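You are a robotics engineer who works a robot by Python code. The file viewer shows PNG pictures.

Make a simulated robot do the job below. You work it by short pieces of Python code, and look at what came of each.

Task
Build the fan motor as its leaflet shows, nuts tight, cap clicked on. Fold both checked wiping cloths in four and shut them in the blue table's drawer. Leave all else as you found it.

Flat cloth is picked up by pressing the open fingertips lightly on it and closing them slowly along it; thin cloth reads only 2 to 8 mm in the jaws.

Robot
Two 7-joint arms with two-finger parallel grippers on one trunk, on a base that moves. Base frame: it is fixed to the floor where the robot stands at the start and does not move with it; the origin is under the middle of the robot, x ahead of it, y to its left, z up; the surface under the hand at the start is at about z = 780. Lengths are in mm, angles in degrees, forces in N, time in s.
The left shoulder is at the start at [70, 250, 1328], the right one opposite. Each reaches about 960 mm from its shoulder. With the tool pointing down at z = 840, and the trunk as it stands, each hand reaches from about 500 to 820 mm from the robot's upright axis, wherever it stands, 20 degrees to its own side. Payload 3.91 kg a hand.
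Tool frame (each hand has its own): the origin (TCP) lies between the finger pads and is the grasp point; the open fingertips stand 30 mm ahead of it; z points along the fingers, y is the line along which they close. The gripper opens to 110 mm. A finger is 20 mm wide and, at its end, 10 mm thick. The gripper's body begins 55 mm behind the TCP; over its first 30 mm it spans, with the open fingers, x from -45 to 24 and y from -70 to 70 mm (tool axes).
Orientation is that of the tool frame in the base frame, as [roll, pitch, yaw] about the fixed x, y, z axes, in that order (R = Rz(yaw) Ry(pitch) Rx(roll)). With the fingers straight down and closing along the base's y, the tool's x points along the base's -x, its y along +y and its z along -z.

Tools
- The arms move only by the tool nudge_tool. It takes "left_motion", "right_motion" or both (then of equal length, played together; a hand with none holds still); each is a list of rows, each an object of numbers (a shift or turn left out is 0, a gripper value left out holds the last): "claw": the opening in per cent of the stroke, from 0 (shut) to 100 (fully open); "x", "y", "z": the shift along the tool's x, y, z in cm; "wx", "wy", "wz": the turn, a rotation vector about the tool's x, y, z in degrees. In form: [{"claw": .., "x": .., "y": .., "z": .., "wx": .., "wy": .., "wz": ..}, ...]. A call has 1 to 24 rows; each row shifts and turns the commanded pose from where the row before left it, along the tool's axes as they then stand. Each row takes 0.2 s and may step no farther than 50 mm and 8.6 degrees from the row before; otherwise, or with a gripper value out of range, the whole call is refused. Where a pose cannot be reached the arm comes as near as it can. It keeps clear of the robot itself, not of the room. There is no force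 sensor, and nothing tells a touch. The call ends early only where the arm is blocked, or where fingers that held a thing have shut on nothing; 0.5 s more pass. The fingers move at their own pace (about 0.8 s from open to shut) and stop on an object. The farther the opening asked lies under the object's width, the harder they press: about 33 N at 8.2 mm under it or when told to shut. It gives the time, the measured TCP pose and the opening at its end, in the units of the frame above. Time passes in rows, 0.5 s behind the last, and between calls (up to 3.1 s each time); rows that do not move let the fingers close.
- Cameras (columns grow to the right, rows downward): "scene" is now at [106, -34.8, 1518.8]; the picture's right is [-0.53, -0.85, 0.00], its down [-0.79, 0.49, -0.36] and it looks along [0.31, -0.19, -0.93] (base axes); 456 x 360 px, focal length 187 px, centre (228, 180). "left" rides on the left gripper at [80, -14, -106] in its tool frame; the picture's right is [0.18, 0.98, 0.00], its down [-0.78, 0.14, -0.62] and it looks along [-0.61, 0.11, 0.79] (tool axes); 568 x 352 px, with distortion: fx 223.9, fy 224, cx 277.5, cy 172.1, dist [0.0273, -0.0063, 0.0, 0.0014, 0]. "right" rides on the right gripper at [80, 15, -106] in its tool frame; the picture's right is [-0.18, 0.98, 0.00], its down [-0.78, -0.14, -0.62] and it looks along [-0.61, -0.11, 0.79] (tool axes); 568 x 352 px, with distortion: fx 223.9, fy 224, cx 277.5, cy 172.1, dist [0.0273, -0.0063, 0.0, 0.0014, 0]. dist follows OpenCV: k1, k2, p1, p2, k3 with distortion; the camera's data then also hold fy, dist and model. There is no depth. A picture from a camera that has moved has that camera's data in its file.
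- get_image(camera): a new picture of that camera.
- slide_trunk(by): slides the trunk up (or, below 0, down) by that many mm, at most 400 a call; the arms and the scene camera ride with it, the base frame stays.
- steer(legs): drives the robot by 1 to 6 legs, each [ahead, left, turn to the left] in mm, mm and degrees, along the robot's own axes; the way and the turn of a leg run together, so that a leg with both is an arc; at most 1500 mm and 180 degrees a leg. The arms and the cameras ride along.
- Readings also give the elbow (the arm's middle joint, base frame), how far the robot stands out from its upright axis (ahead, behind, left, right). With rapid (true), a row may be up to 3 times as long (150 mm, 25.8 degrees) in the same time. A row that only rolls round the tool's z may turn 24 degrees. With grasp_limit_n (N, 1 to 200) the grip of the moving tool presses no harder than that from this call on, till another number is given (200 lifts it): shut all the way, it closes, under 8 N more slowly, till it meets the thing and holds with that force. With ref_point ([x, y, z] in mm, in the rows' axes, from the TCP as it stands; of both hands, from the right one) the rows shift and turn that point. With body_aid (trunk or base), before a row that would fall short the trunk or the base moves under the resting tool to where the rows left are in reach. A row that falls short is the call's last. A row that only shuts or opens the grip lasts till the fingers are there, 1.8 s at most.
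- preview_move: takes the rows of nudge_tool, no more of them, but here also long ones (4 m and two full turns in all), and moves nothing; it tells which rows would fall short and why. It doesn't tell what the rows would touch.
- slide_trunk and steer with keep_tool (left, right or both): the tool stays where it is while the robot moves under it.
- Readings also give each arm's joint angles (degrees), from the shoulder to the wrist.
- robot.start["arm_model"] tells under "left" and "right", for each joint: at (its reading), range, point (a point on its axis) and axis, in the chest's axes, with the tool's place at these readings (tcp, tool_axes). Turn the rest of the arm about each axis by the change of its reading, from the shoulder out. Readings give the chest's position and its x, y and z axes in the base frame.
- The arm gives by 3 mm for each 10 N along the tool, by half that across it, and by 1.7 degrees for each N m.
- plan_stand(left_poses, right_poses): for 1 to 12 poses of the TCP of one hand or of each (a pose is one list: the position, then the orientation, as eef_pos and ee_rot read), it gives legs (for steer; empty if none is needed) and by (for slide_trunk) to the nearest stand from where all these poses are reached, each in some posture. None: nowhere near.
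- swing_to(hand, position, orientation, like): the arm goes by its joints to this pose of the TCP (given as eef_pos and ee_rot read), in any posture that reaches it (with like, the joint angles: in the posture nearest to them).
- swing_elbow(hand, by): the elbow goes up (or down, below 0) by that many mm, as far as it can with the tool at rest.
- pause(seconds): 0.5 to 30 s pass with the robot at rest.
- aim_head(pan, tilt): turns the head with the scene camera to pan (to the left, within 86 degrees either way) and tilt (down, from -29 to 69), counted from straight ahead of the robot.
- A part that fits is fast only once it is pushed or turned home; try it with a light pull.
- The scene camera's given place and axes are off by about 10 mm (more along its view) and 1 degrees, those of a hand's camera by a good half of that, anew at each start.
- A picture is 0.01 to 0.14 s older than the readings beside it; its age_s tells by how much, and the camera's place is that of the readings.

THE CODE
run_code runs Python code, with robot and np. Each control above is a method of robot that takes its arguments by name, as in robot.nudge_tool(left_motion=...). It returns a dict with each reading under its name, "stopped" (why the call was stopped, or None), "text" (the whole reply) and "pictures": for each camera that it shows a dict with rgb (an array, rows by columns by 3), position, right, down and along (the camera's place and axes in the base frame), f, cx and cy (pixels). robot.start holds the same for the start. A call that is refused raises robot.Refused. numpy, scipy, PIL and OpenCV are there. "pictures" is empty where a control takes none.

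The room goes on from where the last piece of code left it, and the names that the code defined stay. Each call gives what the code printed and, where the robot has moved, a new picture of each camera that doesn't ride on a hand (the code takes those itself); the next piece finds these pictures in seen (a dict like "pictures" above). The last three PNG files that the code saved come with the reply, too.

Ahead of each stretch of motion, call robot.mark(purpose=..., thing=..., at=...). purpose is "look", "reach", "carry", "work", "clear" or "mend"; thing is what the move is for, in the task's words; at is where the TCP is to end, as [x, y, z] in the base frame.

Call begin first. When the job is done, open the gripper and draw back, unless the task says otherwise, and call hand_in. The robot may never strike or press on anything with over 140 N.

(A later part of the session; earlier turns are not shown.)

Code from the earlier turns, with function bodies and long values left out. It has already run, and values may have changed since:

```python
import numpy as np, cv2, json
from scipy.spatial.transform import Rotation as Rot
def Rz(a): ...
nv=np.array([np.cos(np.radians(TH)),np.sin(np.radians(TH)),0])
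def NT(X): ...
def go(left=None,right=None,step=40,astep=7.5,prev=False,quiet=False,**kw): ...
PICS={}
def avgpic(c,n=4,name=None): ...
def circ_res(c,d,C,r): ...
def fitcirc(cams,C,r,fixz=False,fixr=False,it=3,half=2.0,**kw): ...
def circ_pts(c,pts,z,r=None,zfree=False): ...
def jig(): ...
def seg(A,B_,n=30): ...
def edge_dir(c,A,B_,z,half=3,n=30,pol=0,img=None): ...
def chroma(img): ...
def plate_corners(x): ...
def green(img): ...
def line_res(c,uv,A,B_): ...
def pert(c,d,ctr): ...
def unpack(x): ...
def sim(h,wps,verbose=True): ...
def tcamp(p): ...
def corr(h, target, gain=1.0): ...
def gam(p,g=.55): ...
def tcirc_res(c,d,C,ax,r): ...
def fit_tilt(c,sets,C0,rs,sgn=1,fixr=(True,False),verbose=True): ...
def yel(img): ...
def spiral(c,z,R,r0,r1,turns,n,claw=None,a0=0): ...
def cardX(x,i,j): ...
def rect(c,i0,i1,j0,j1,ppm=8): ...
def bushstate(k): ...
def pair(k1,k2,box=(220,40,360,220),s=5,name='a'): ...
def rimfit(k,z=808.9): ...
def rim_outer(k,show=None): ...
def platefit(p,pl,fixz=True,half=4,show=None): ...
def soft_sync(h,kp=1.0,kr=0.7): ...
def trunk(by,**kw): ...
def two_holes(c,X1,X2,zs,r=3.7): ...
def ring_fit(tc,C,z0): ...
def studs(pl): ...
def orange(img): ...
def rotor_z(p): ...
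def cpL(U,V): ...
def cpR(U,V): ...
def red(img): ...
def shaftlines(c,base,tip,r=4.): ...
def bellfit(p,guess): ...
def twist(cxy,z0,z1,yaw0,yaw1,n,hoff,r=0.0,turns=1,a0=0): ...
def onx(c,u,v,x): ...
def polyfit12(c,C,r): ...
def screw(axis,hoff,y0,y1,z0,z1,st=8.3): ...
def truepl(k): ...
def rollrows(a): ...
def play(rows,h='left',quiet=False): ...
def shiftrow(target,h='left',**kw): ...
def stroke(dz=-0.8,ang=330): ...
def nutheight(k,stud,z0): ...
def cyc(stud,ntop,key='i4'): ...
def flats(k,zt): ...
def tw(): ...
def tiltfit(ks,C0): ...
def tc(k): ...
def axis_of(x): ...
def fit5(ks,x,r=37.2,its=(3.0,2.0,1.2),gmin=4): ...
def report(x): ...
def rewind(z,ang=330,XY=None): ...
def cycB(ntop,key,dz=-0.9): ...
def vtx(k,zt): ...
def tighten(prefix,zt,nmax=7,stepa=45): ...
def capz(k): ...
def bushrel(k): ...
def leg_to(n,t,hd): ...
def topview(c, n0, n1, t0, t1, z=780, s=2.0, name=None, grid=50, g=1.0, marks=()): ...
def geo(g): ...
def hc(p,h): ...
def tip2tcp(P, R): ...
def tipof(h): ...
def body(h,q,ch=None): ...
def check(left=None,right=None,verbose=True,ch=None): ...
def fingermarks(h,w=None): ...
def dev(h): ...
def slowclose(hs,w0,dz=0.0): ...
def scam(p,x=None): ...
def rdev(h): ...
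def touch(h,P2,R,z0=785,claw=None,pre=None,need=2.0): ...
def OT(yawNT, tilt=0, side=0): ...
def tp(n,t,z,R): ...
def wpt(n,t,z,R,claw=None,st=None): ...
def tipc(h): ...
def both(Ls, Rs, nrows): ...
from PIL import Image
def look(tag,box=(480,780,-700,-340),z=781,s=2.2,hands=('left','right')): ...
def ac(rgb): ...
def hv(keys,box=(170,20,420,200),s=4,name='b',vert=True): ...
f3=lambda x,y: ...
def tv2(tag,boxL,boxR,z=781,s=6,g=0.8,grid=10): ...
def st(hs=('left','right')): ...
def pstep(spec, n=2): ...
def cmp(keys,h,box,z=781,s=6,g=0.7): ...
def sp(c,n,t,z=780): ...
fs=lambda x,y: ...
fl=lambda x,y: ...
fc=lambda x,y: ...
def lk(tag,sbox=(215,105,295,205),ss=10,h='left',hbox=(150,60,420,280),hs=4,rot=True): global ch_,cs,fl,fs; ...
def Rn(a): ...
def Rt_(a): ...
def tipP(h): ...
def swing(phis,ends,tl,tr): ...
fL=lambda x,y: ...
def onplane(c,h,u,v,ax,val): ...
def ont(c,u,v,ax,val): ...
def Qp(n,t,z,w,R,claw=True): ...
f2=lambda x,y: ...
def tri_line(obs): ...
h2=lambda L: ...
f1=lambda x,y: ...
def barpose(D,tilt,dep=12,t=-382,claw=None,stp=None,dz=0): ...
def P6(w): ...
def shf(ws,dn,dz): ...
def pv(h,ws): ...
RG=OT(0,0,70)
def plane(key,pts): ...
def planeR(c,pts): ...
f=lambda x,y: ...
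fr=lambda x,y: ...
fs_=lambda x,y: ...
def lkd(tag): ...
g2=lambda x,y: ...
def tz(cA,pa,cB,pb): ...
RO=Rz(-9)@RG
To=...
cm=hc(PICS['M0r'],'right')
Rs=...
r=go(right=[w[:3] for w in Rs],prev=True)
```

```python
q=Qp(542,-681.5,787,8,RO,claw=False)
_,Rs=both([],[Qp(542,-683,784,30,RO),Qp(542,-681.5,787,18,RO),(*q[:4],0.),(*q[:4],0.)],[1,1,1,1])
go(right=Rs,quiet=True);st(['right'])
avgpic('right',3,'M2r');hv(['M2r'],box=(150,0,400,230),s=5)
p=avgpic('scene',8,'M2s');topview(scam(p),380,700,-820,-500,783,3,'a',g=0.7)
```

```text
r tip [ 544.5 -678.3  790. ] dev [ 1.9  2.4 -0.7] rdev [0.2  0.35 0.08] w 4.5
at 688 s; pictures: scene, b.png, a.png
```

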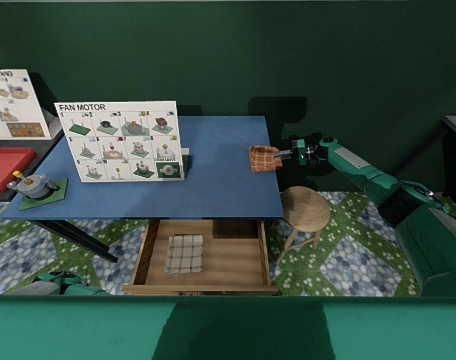

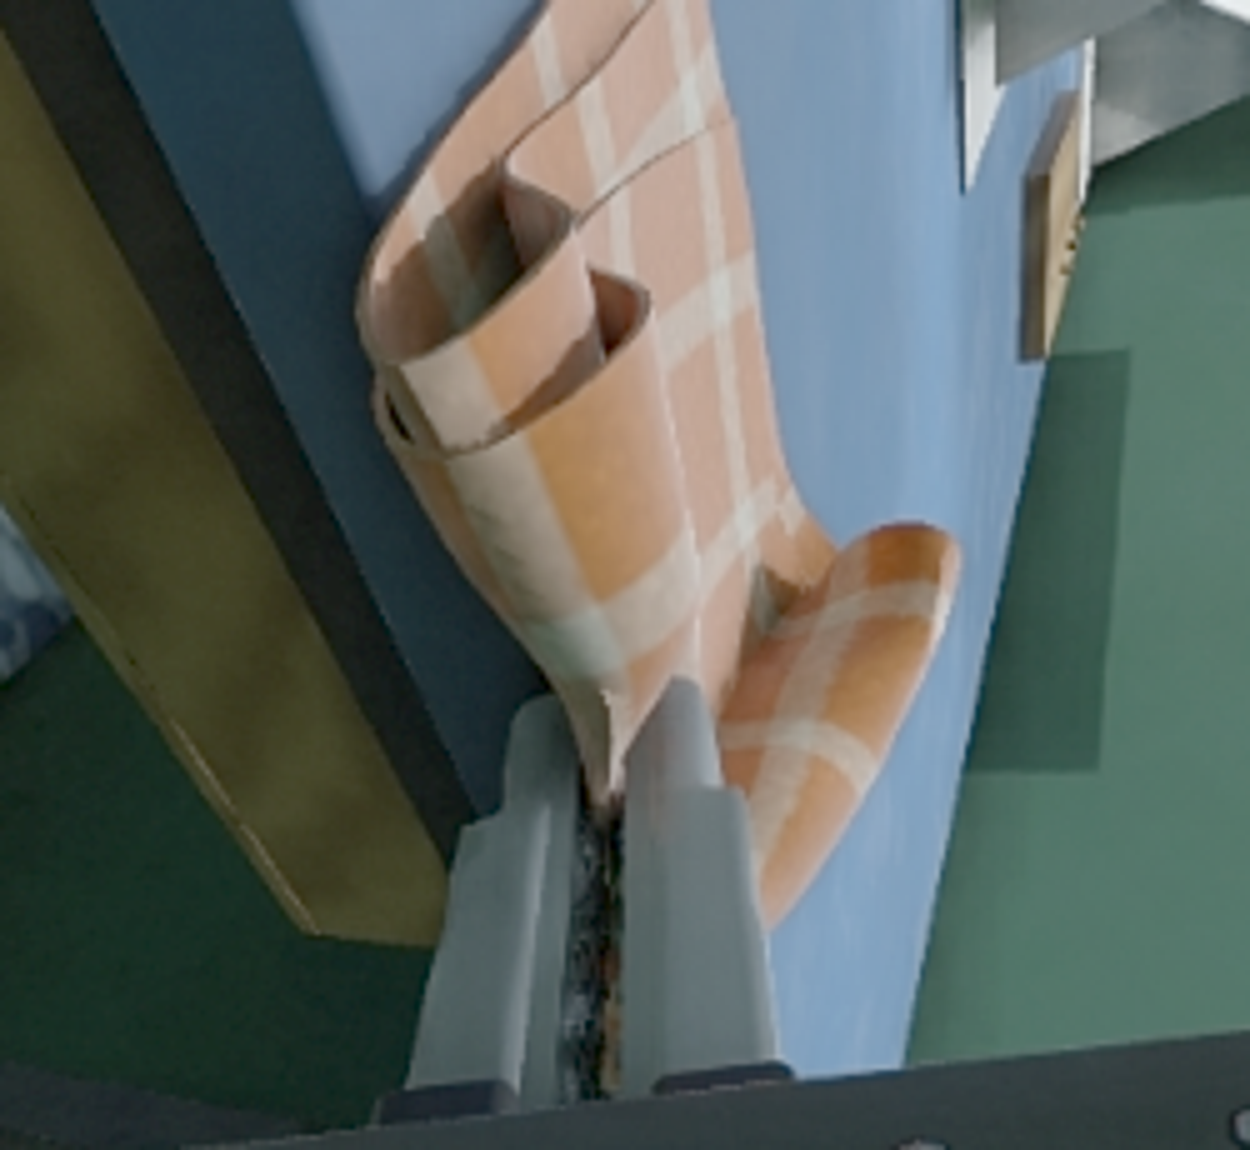

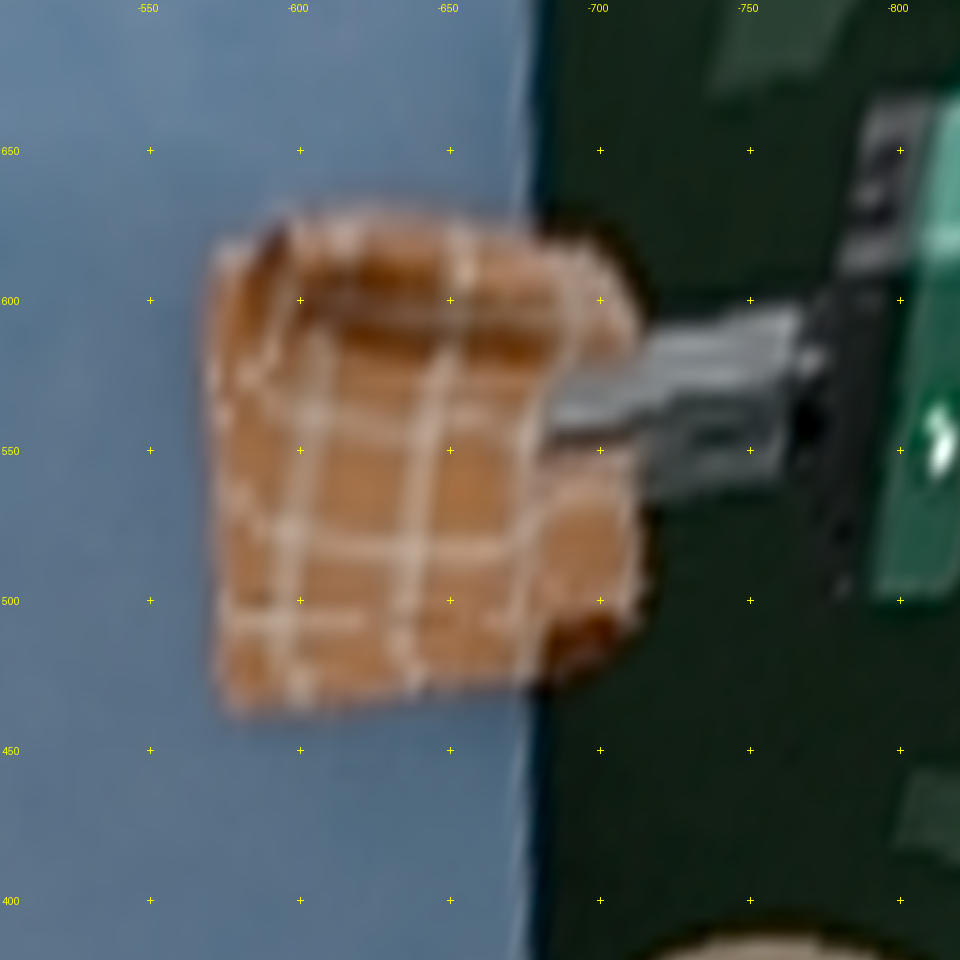

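```python
def RS(side,k=1.0): return Rot.from_rotvec(np.radians(side-70)*nv).as_matrix()@Rz(-9*k)@RG
c4=scam(PICS['L4s']);print('camera corner',[ont(c4,120+790/8-.5,200+601/8-.5,2,z) for z in(755,775)],'front inner top',ont(c4,120+790/8-.5,200+680/8-.5,2,752))
car=[wpt(543,-670,828,RS(62),None,14.),wpt(541,-645,878,RS(50),None,18.),wpt(534,-612,922,RS(38),None,18.),wpt(460,-585,938,RS(26),None,28.),wpt(300,-565,935,RS(10),None,32.),wpt(190,-556,915,RS(-5),None,26.),wpt(162,-555,880,RS(-10),None,15.)]
lay=[wpt(163,-562,775,RS(-15)),wpt(165,-530,750,RS(-18)),wpt(168,-480,724,RS(-27)),wpt(172,-440,671,RS(-39,.8)),wpt(172,-432,660,RS(-40,.7))]
check(None,car);check(None,car+lay)
print(pv('right',[w[:3] for w in car+lay]))
for w in lay[-2:]: print(NT(w[0]+w[1]@[80,15,-106]),NT(w[0]+w[1]@[88,18,-115]))
print('L4 cam',NT(tp(165,-348,659.5,OT(0,0,42))+OT(0,0,42)@[80,15,-106]))
```

```text
camera corner [array([  62.3, -438.8,  755. ]), array([  58.7, -439.8,  775. ])] front inner top [  35.1 -439.4  752. ]
{'left': {'q': [19, 30, -104, 132, -9, -103, 11], 'err': np.float64(0.0), 'card': 369, 'over_table': -53}, 'right': {'q': [89, 24, -108, 136, 72, -91, 116], 'err': np.float64(0.0), 'card': 288, 'over_table': -17}} arms 144
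{'left': {'q': [19, 30, -104, 132, -9, -103, 11], 'err': np.float64(0.0), 'card': 369, 'over_table': -53}, 'right': {'q': [64, -13, -123, 81, 71, -102, 106], 'err': np.float64(0.0), 'card': 221, 'over_table': -101}} arms 12
every row is in reach
[  77.2 -346.   757.3] [  68.3 -338.3  761.4]
[  79.  -336.   746.1] [  70.2 -328.2  750.2]
L4 cam [  85.  -428.3  771.1]
at 688 s; pictures: scene
```

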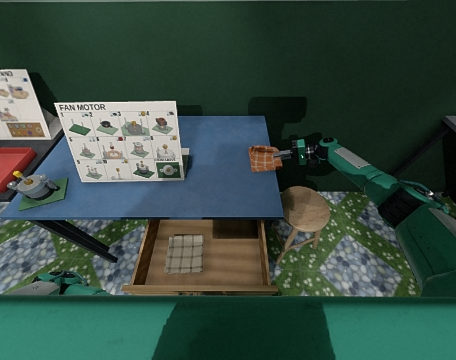

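```python
car=[wpt(543,-670,828,RS(62),None,14.),wpt(541,-645,878,RS(50),None,18.),wpt(534,-612,920,RS(38),None,18.),wpt(460,-585,932,RS(26),None,28.),wpt(300,-560,928,RS(10),None,32.),wpt(180,-545,912,RS(-5),None,26.),wpt(156,-543,875,RS(-10),None,13.)]
print(pv('right',[w[:3] for w in car]))
robot.mark(purpose='carry',thing='orange checked cloth (folded) into the drawer',at=lay[-1][0].tolist())
go(right=car,quiet=True);st();lkd('M3')
p=PICS['M3s'];Image.fromarray(gam(p)['rgb'][170:300,160:320]).resize((1280,1040),Image.BICUBIC).save('a.png')
```

```text
every row is in reach
l tip [  -8.4 -383.2  678.7] dev [4.7 0.1 0.4] rdev [-0.3  -0.04 -0.45] w 11.8 | r tip [ 149.1 -541.3  872.8] dev [ 2.   1.9 -0.8] rdev [-0.17  0.16 -0.  ] w 4.2
at 696 s; pictures: scene, b.png, a.png
```

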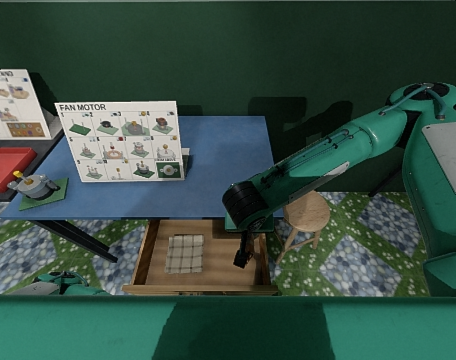

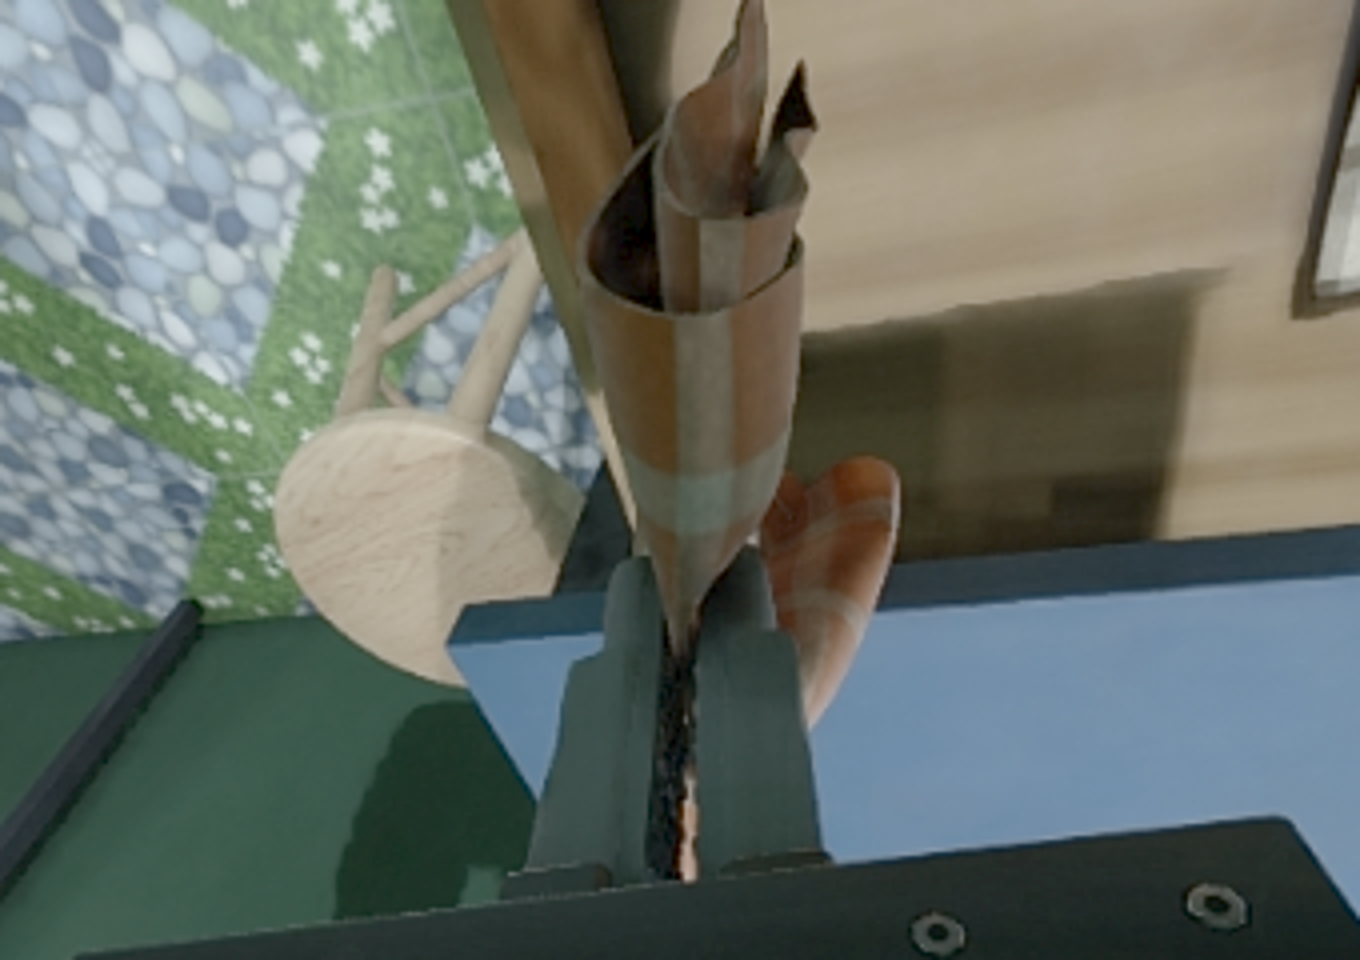

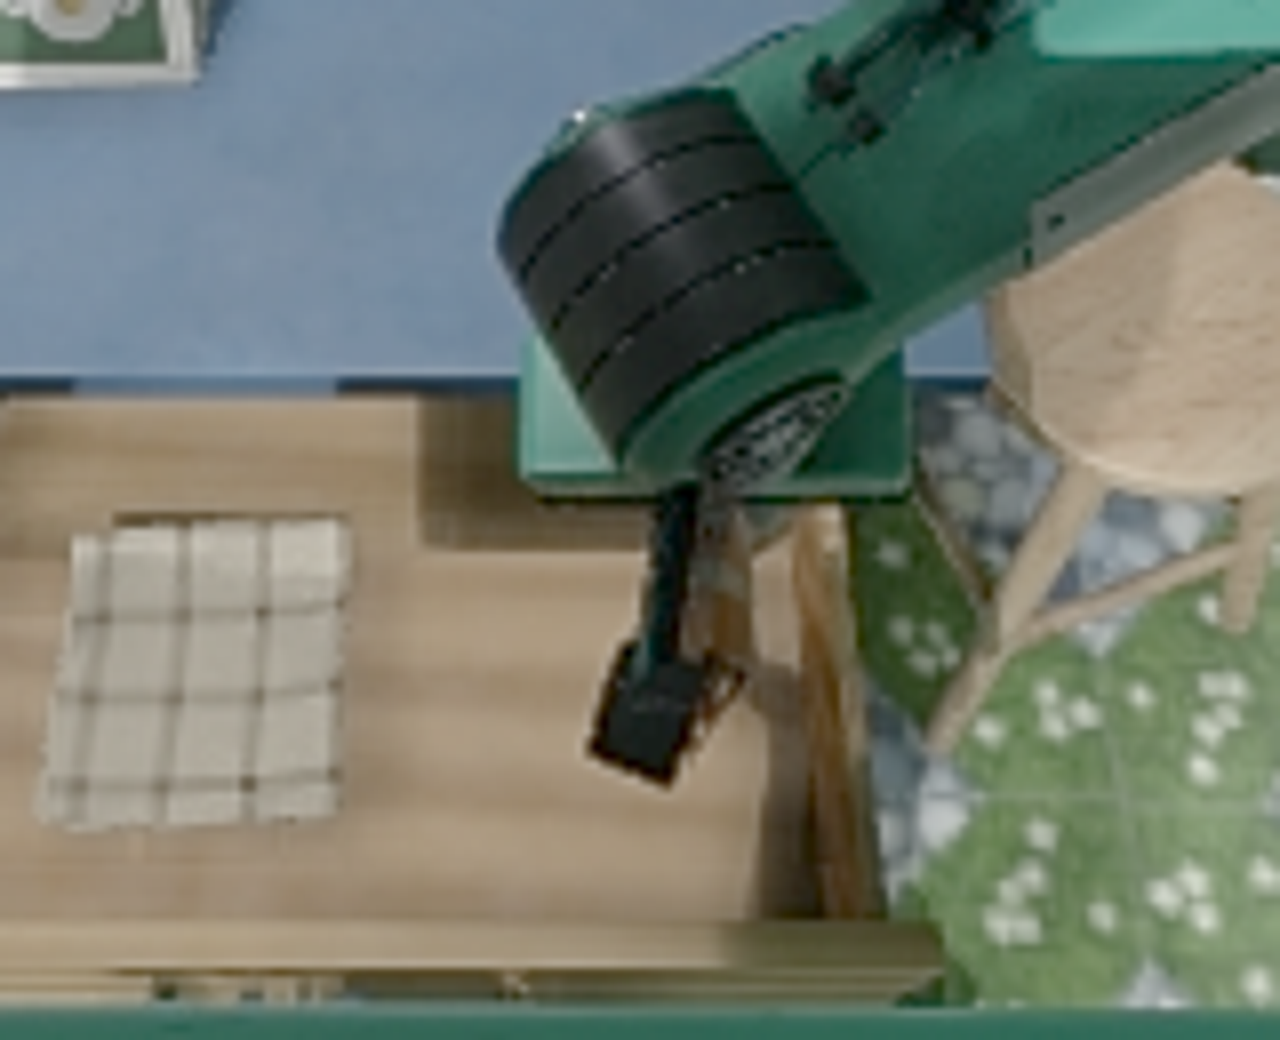

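```python
c5=hc(PICS['M3r'],'right');print(NT(c5['position']))
for nm,q in(('c12',(750,0)),('c34',(802,62)),('loop',(880,460)),('loop2',(897,500))):
    print(nm,[ont(c5,*g2(*q),2,z) for z in(755,770,785)])
print('wall top inner',ont(c5,*g2(478,2),2,737),ont(c5,*g2(570,290),2,737),'floor edge',ont(c5,*g2(598,2),2,641),ont(c5,*g2(632,140),2,641))
print('table edge',ont(c5,*g2(1000,600),2,779.5),ont(c5,*g2(500,640),2,779.5),'beige fold',ont(c5,*g2(1315,290),2,650))
Image.fromarray(gam(PICS['M3r'])['rgb']).resize((1136,704),Image.BICUBIC).save('b.png')
```

```text
[  56.2 -498.6  991.6]
c12 [array([  96.7, -532.9,  755. ]), array([  94.1, -530.8,  770. ]), array([  91.6, -528.6,  785. ])]
c34 [array([ 109.7, -523.7,  755. ]), array([ 106.3, -522.1,  770. ]), array([ 102.9, -520.5,  785. ])]
loop [array([ 213.3, -515.4,  755. ]), array([ 203.3, -514.4,  770. ]), array([ 193.4, -513.3,  785. ])]
loop2 [array([ 228.5, -511.5,  755. ]), array([ 217.6, -510.7,  770. ]), array([ 206.6, -509.9,  785. ])]
wall top inner [  87.4 -599.1  737. ] [ 155.6 -600.4  737. ] floor edge [ 107.  -597.7  641. ] [ 146.5 -598.1  641. ]
table edge [ 251.3 -482.5  779.5] [ 253.2 -651.6  779.5] beige fold [ 235.1 -369.6  650. ]
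at 696 s; pictures: b.png
```

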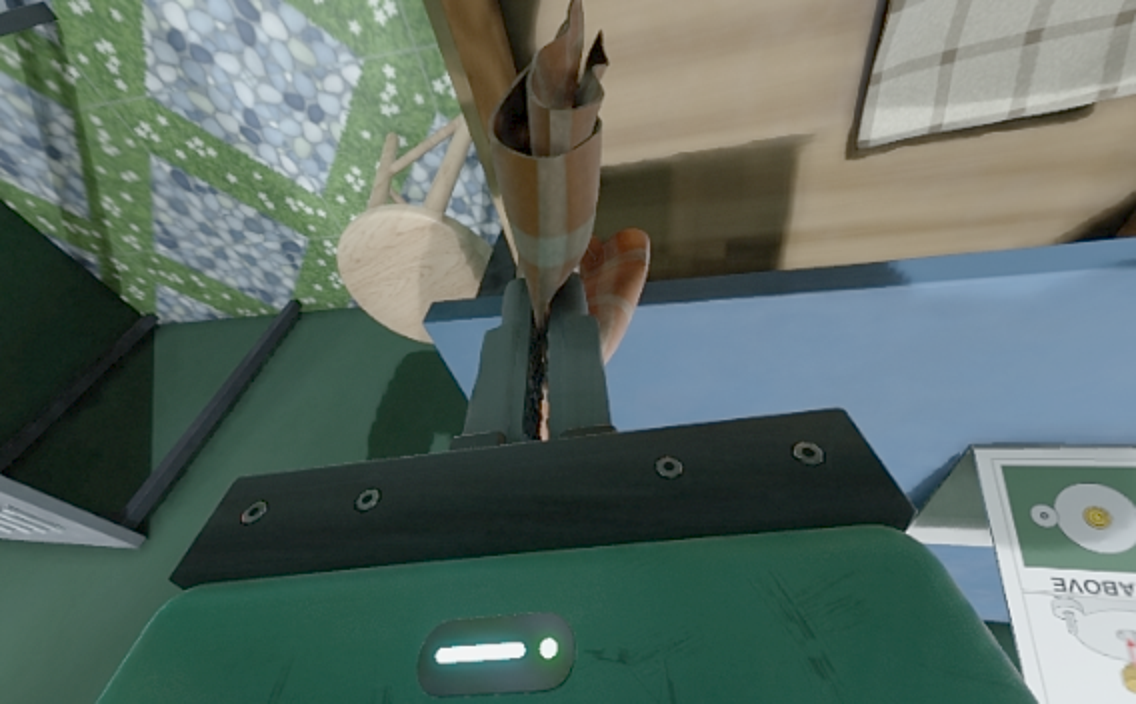

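```python
E1=[wpt(160,-490,820,RS(8),None,18.),wpt(164,-448,765,RS(20,.9),None,14.)]
E2=[wpt(166,-455,735,RS(22,.85)),wpt(169,-478,695,RS(21,.8)),wpt(171,-490,662,RS(19,.75))]
check(None,E1+E2);print(pv('right',[w[:3] for w in E1+E2]))
w=E2[-1];print([NT(w[0]+w[1]@v) for v in([80,15,-106],[-45,-70,-55],[24,-70,-55],[-45,-70,-85],[24,-70,-85])])
go(right=E1,quiet=True);st();lkd('M4')
```

```text
{'left': {'q': [19, 30, -104, 132, -9, -103, 10], 'err': np.float64(0.0), 'card': 370, 'over_table': -53}, 'right': {'q': [65, 30, -120, 116, 35, -50, 112], 'err': np.float64(0.0), 'card': 278, 'over_table': -66}} arms 71
every row is in reach
[array([  77.1, -513.8,  788.1]), array([ 203.4, -586.9,  723.7]), array([ 134.9, -581.8,  717.4]), array([ 200.1, -596.6,  751.9]), array([ 131.6, -591.5,  745.6])]
l tip [  -8.4 -383.   678.9] dev [4.6 0.2 0.6] rdev [-0.3  -0.04 -0.45] w 11.8 | r tip [ 156.3 -445.4  763.4] dev [ 1.1  2.1 -0.5] rdev [0.08 0.1  0.01] w 4.0
at 699 s; pictures: scene, a.png, b.png
```

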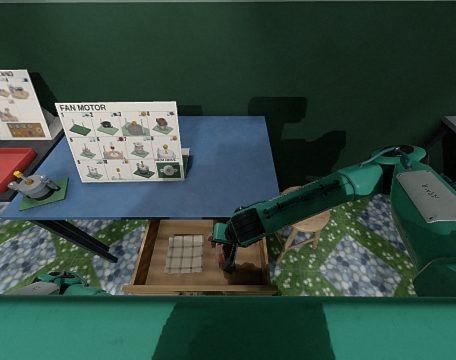

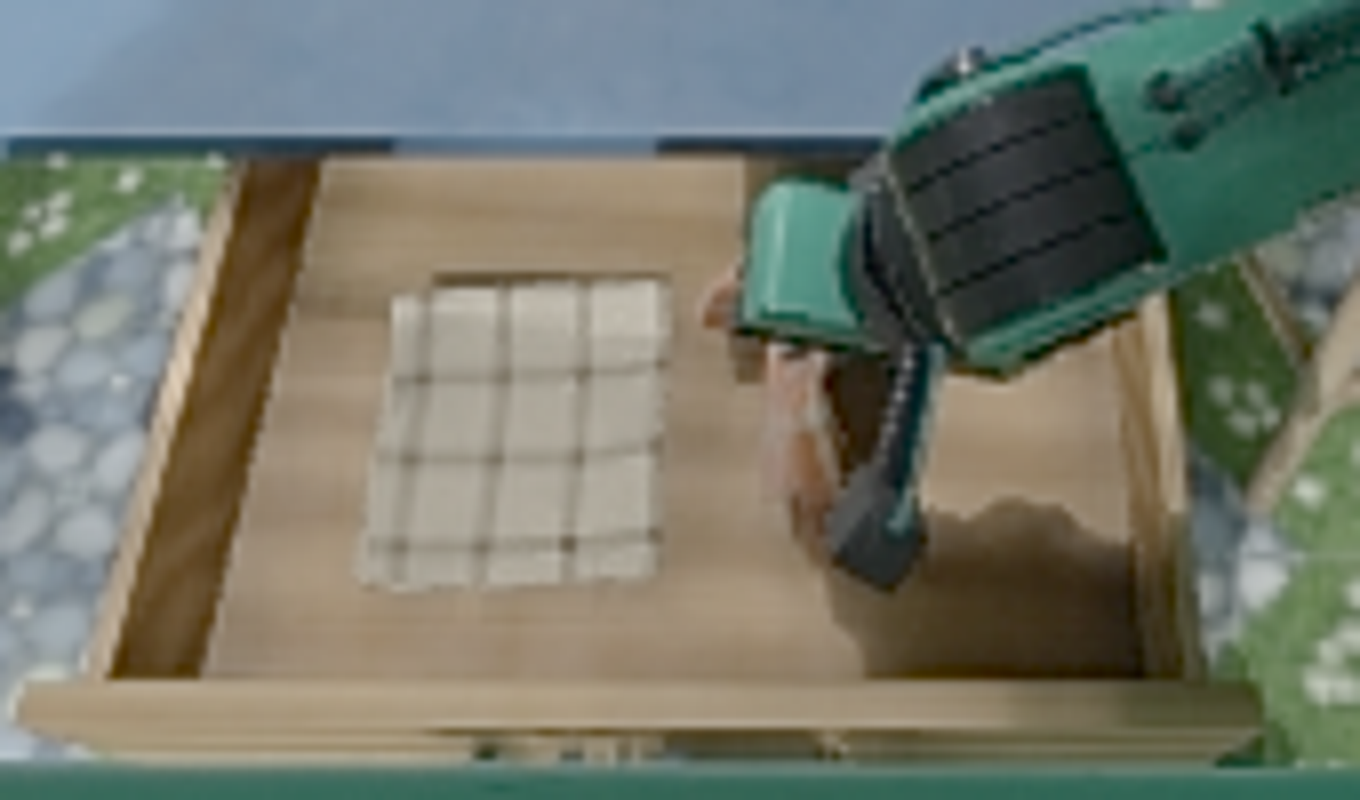

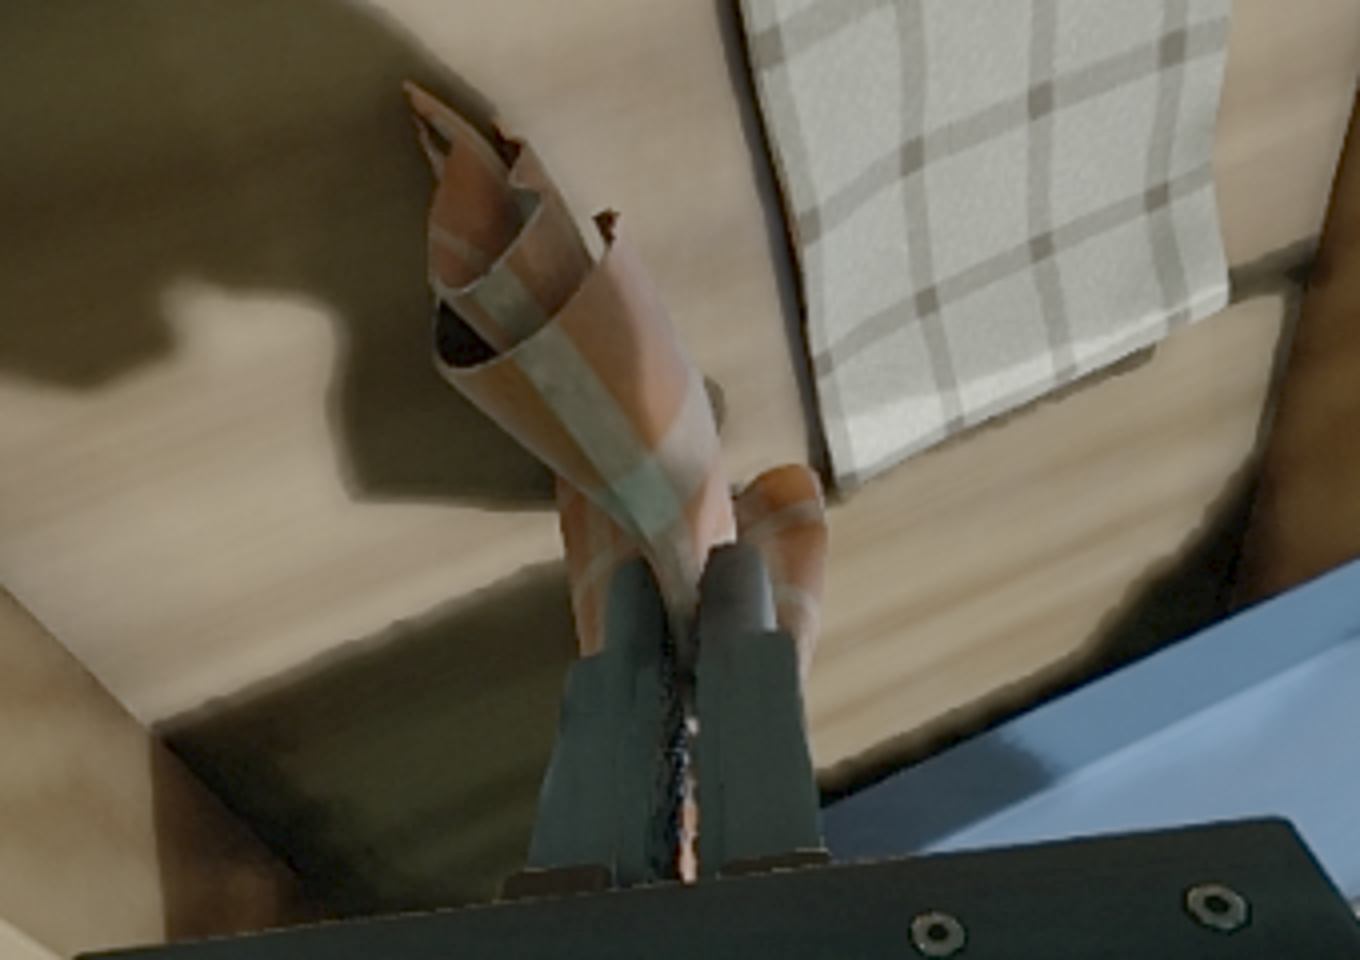

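```python
c6=hc(PICS['M4r'],'right');print(NT(c6['position']))
for nm,q in(('c12',(405,84)),('c3',(498,124)),('c4',(603,212)),('loop34',(790,465)),('loop12',(558,500))):
    print(nm,[ont(c6,*g2(*q),2,z) for z in(645,660,675)])
print('beige fold',ont(c6,*g2(742,10),2,648),ont(c6,*g2(838,485),2,648),'right wall floor edge',ont(c6,*g2(2,585),2,641),ont(c6,*g2(152,728),2,641))
avgpic('right',6,'M4r');hv(['M4r'],box=(180,0,330,190),s=6)
```

```text
[  65.4 -468.1  888.9]
c12 [array([  99.3, -454. ,  645. ]), array([  97.2, -454.9,  660. ]), array([  95.1, -455.8,  675. ])]
c3 [array([ 111.7, -437.6,  645. ]), array([ 108.9, -439.4,  660. ]), array([ 106. , -441.3,  675. ])]
c4 [array([ 136.5, -419.6,  645. ]), array([ 132.2, -422.6,  660. ]), array([ 127.8, -425.5,  675. ])]
loop34 [array([ 226.8, -382.7,  645. ]), array([ 216.9, -388. ,  660. ]), array([ 207. , -393.2,  675. ])]
loop12 [array([ 206.4, -457.4,  645. ]), array([ 197.7, -458. ,  660. ]), array([ 189. , -458.7,  675. ])]
beige fold [ 106.7 -375.8  648. ] [ 239.5 -368.3  648. ] right wall floor edge [ 171.1 -598.4  641. ] [ 228.5 -597.5  641. ]
at 699 s; pictures: b.png
```

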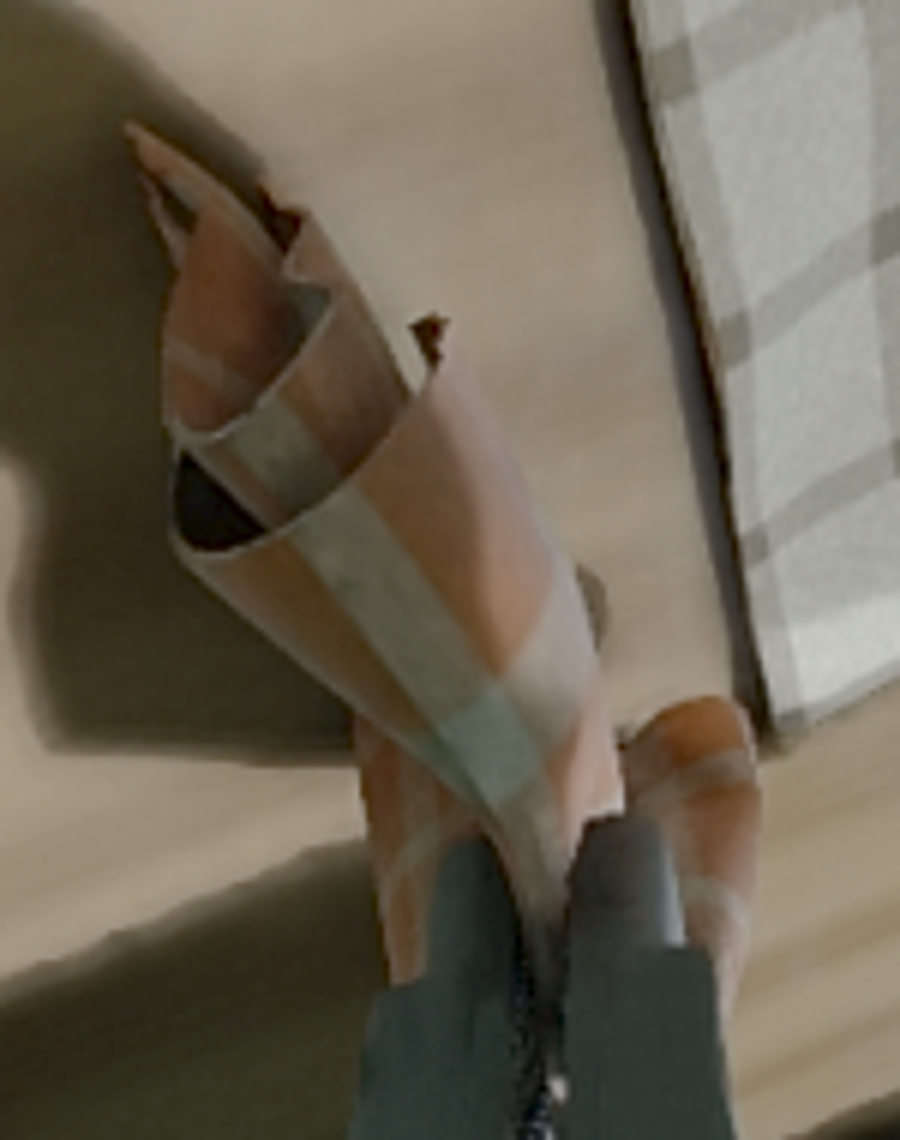

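```python
E2=[wpt(165,-412,764,RS(40,.9),None,12.),wpt(166,-410,748,RS(42,.9),None,8.),wpt(167,-432,738,RS(40,.85),None,11.),wpt(168,-456,718,RS(34,.85),None,11.)]
E3=[wpt(170,-480,685,RS(25,.8),None,12.),wpt(171,-489,663,RS(19,.75),None,8.)]
check(None,E2+E3);print(pv('right',[w[:3] for w in E2+E3]))
for w in E2+E3: print([NT(w[0]+w[1]@v) for v in([80,15,-106],[-45,-70,-55],[24,-70,-55],[-45,-70,-85],[24,-70,-85])])
go(right=E2[:2],quiet=True);st(['right']);lkd('M5')
```

```text
{'left': {'q': [19, 30, -104, 132, -9, -103, 10], 'err': np.float64(0.0), 'card': 370, 'over_table': -53}, 'right': {'q': [65, 30, -119, 116, 35, -50, 112], 'err': np.float64(0.0), 'card': 270, 'over_table': -65}} arms 66
every row is in reach
[array([  68.4, -477.5,  872. ]), array([ 194.8, -525.2,  787.2]), array([ 126.5, -516.8,  782.4]), array([ 190.9, -544.3,  810.1]), array([ 122.6, -535.9,  805.2])]
[array([  69.4, -479.2,  853.7]), array([ 195.8, -524. ,  767.3]), array([ 127.5, -515.4,  762.7]), array([ 191.9, -543.8,  789.4]), array([ 123.6, -535.2,  784.9])]
[array([  71.3, -498.1,  846.4]), array([ 197.7, -545. ,  761.1]), array([ 129.3, -537.1,  756.5]), array([ 194. , -564.1,  784. ]), array([ 125.6, -556.1,  779.4])]
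[array([  72.3, -510.4,  832.7]), array([ 198.7, -566. ,  752.8]), array([ 130.3, -558.6,  747.4]), array([ 195. , -582.6,  777.5]), array([ 126.6, -575.1,  772.1])]
[array([  75.2, -516.4,  807.4]), array([ 201.6, -583. ,  736.4]), array([ 133.1, -576.9,  730.3]), array([ 198. , -595.5,  763.4]), array([ 129.6, -589.4,  757.3])]
[array([  77.1, -512.8,  789.1]), array([ 203.4, -585.9,  724.7]), array([ 134.9, -580.8,  718.4]), array([ 200.1, -595.6,  752.9]), array([ 131.6, -590.5,  746.6])]
r tip [ 158.3 -407.   746.7] dev [ 1.2  2.1 -0.7] rdev [-0.17  0.18 -0.06] w 4.0
at 701 s; pictures: scene, a.png, b.png
```

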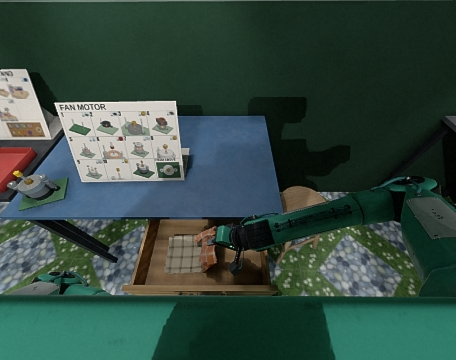

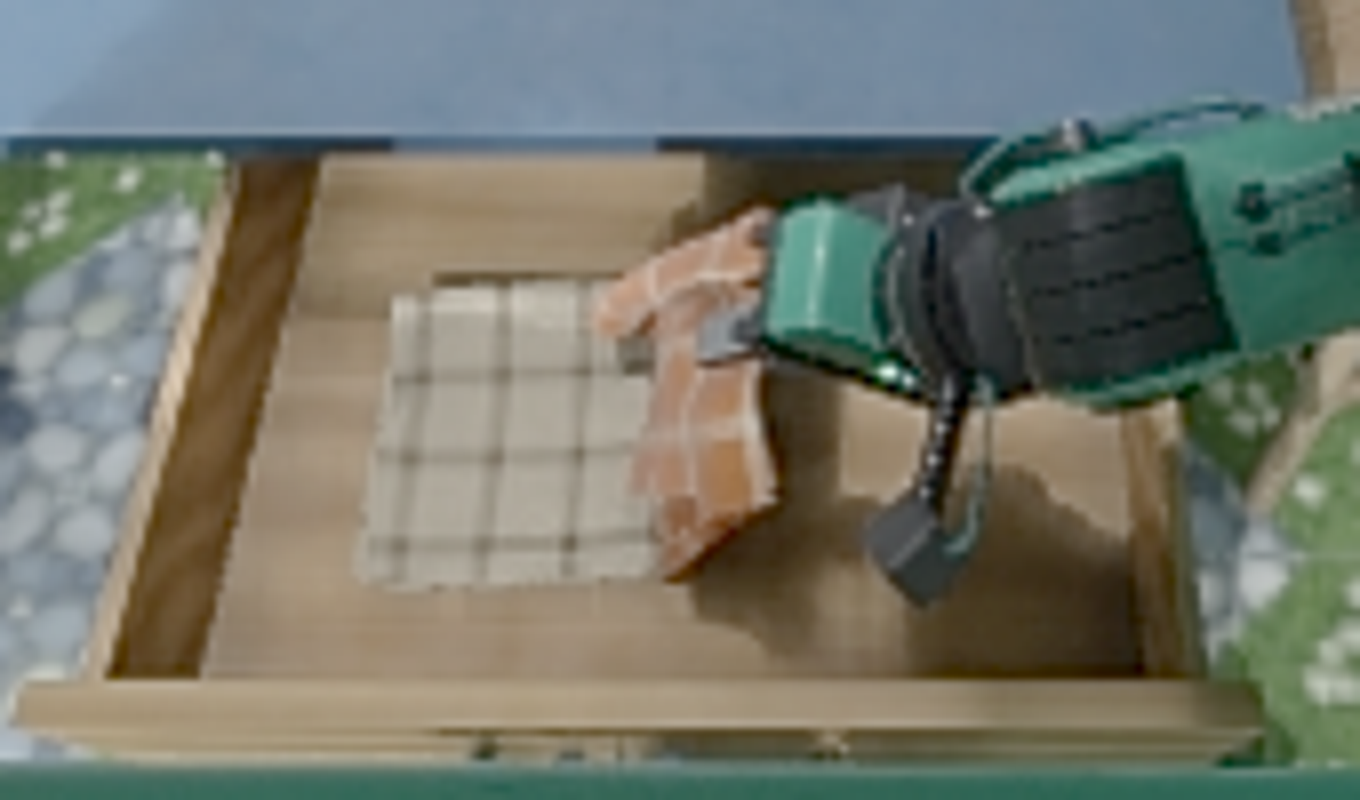

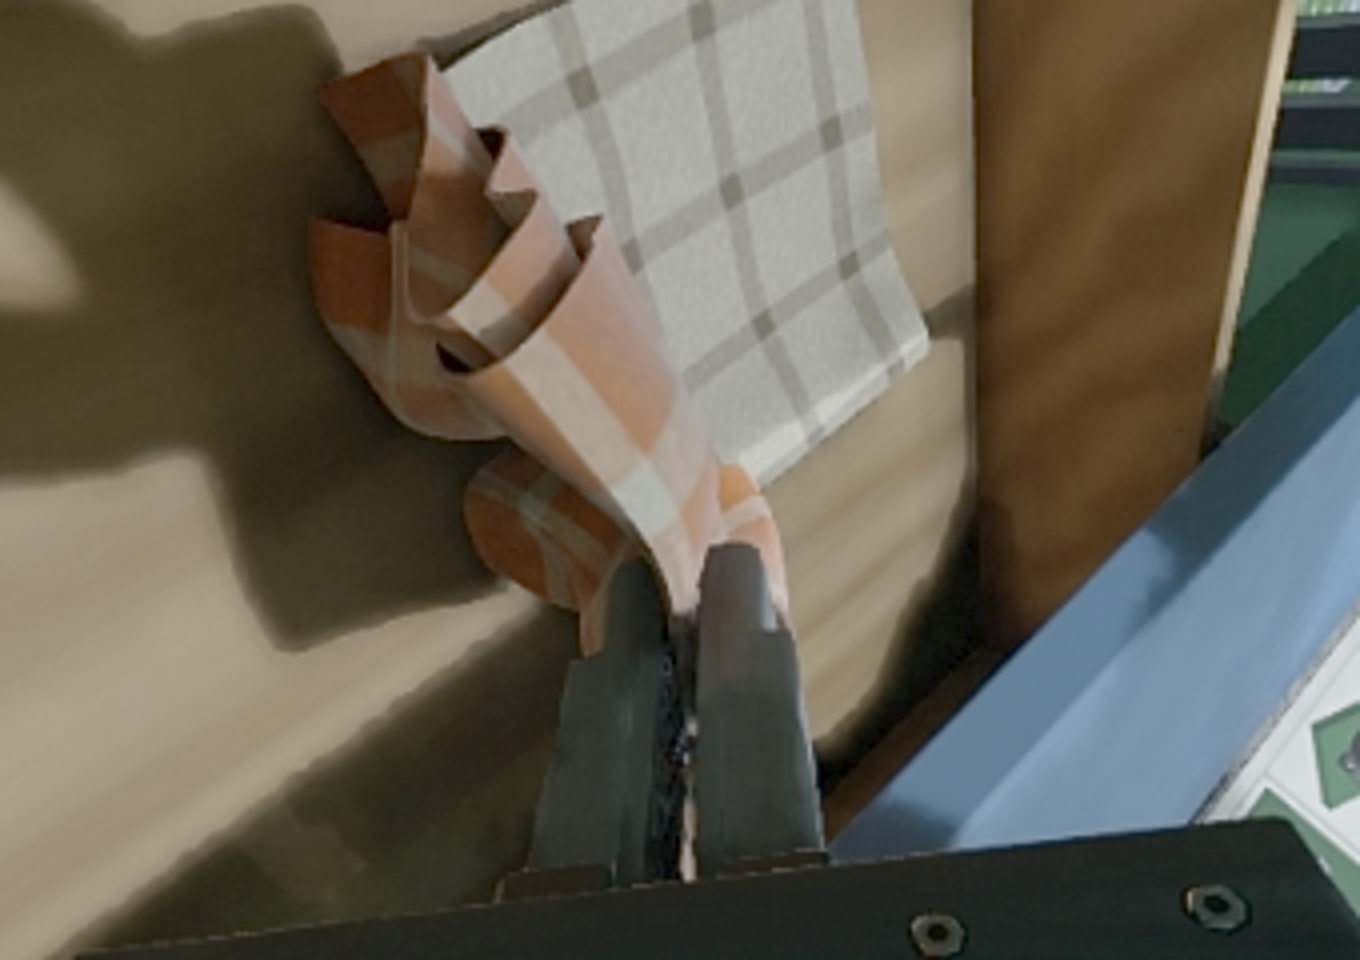

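```python
c7=hc(PICS['M5r'],'right')
for nm,q in(('c2',(320,95)),('c1',(312,225)),('bend2',(425,55)),('c3',(490,130)),('c4',(590,218)),('loop12',(465,510))):
    print(nm,[ont(c7,*g2(*q),2,z) for z in(643,655)])
go(right=[wpt(166,-404,773,RS(36,.9),None,9.)],quiet=True);st(['right']);lkd('M6')
```

```text
c2 [array([  96.2, -392.3,  643. ]), array([  94.6, -397.1,  655. ])]
c1 [array([ 115.3, -406. ,  643. ]), array([ 112.6, -409.9,  655. ])]
bend2 [array([  96.8, -367.3,  643. ]), array([  95.1, -373.4,  655. ])]
c3 [array([ 113.5, -358.5,  643. ]), array([ 110.9, -365.1,  655. ])]
c4 [array([ 139.7, -339.4,  643. ]), array([ 135.6, -347.1,  655. ])]
loop12 [array([ 188.5, -404. ,  643. ]), array([ 181.6, -408. ,  655. ])]
r tip [ 158.6 -401.4  771.4] dev [ 1.5  2.  -0.9] rdev [-0.04  0.19  0.11] w 4.0
at 703 s; pictures: scene, a.png, b.png
```

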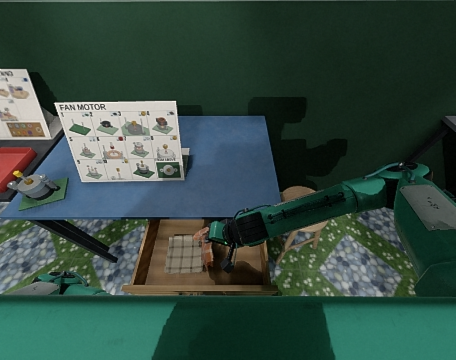

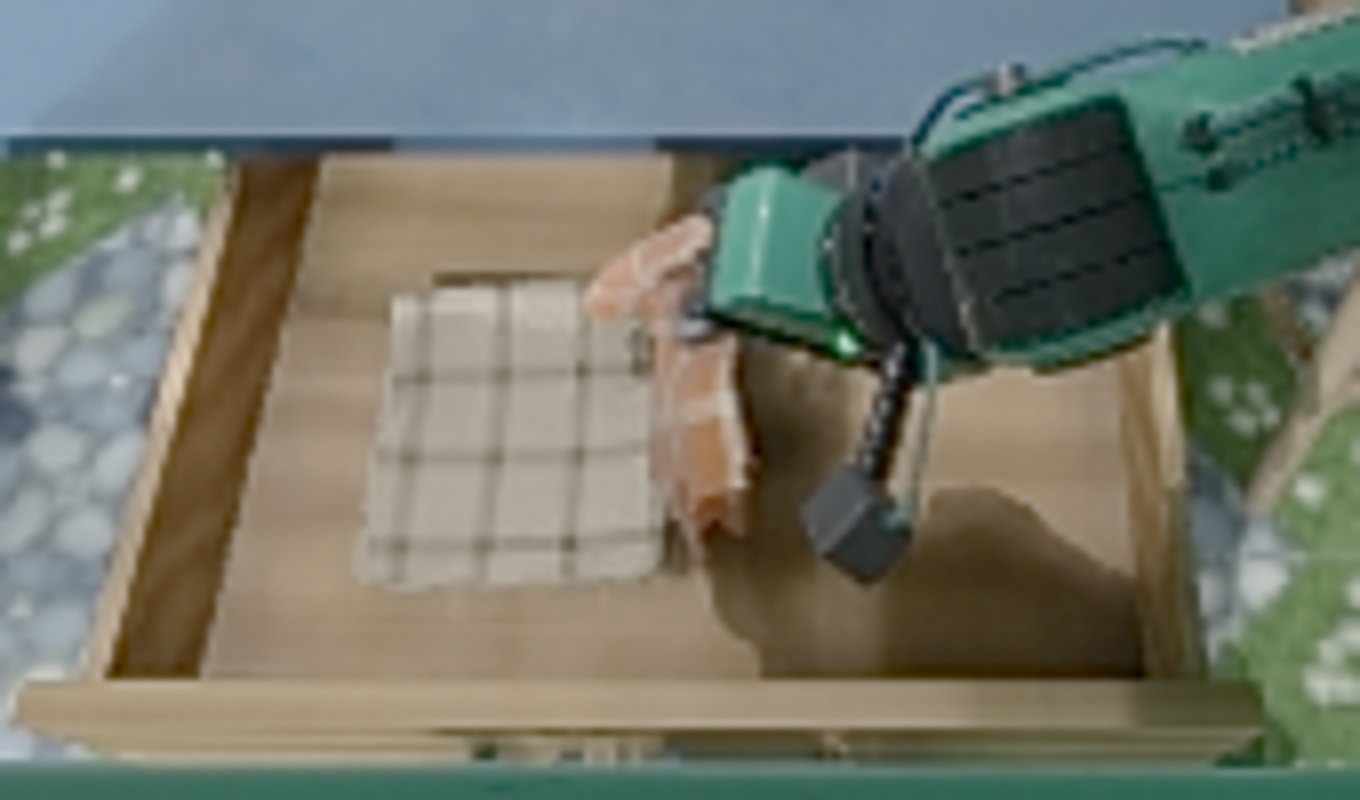

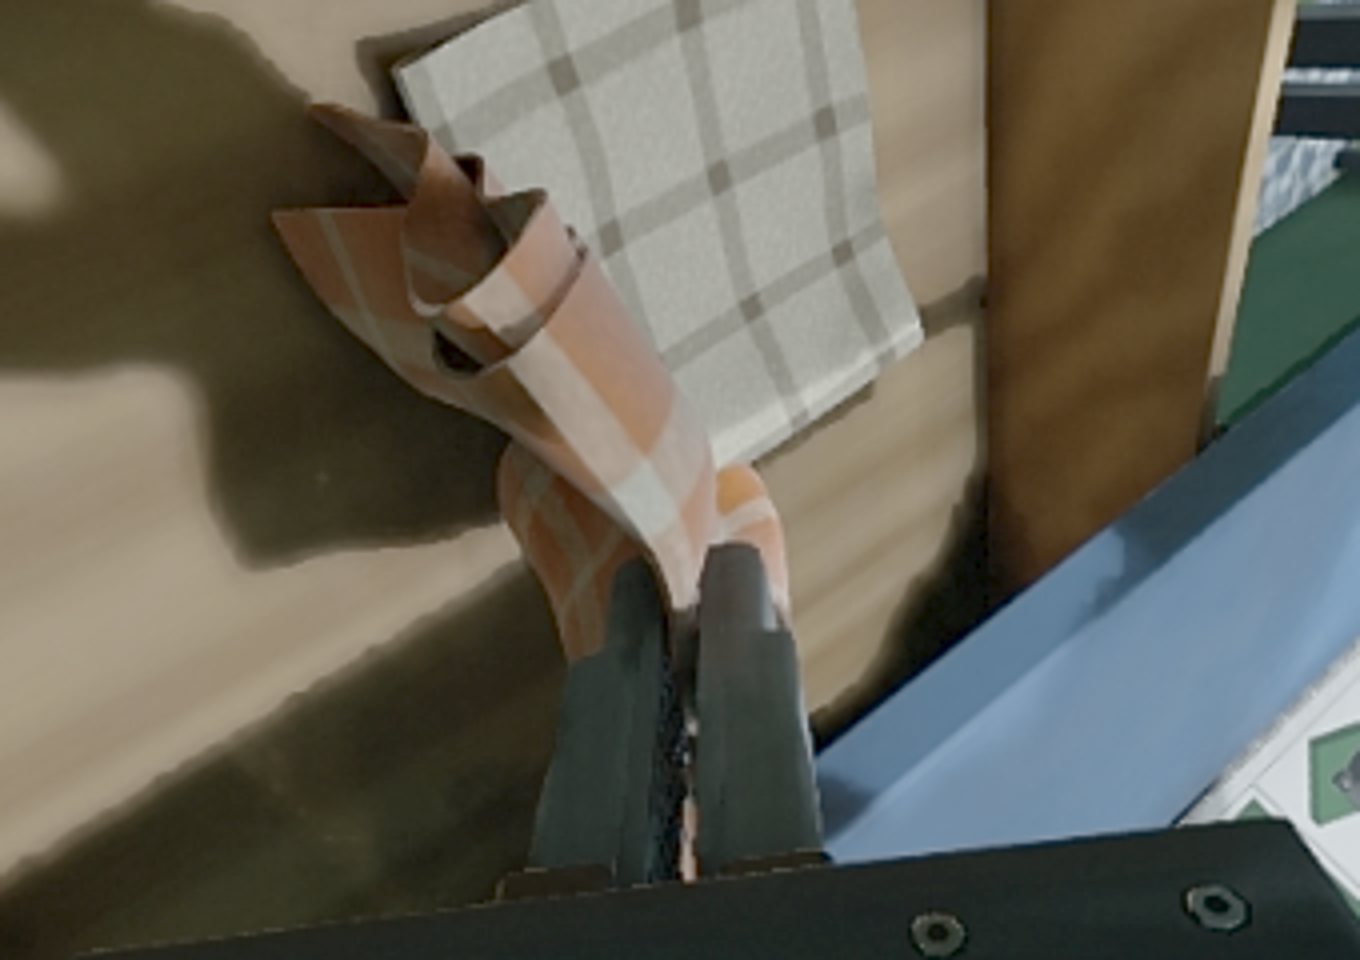

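```python
F1=[wpt(165,-470,790,RS(14),None,22.),wpt(164,-545,790,RS(-8),None,20.),wpt(164,-568,780,RS(-14),None,10.)]
F2=[wpt(164,-568,765,RS(-15),None,8.),wpt(165,-545,758,RS(-16),None,11.),wpt(166,-515,747,RS(-19),None,14.),wpt(168,-485,728,RS(-25,.9),None,14.)]
F3=[wpt(170,-455,699,RS(-33,.8),None,14.),wpt(172,-433,671,RS(-39,.7),None,12.),wpt(172,-426,661,RS(-40,.7),None,8.)]
check(None,F1+F2+F3);print(pv('right',[w[:3] for w in F1+F2+F3]))
robot.mark(purpose='carry',thing='orange checked cloth (folded) into the drawer',at=F3[-1][0].tolist())
go(right=F1,quiet=True);st(['right']);lkd('M7')
```

```text
{'left': {'q': [19, 30, -104, 132, -9, -103, 10], 'err': np.float64(0.0), 'card': 370, 'over_table': -53}, 'right': {'q': [65, -14, -124, 80, 74, -100, 106], 'err': np.float64(0.0), 'card': 221, 'over_table': -100}} arms 12
every row is in reach
r tip [ 156.5 -565.6  777.5] dev [ 1.2  2.6 -1. ] rdev [-0.02  0.16  0.01] w 4.0
at 707 s; pictures: scene, a.png, b.png
```

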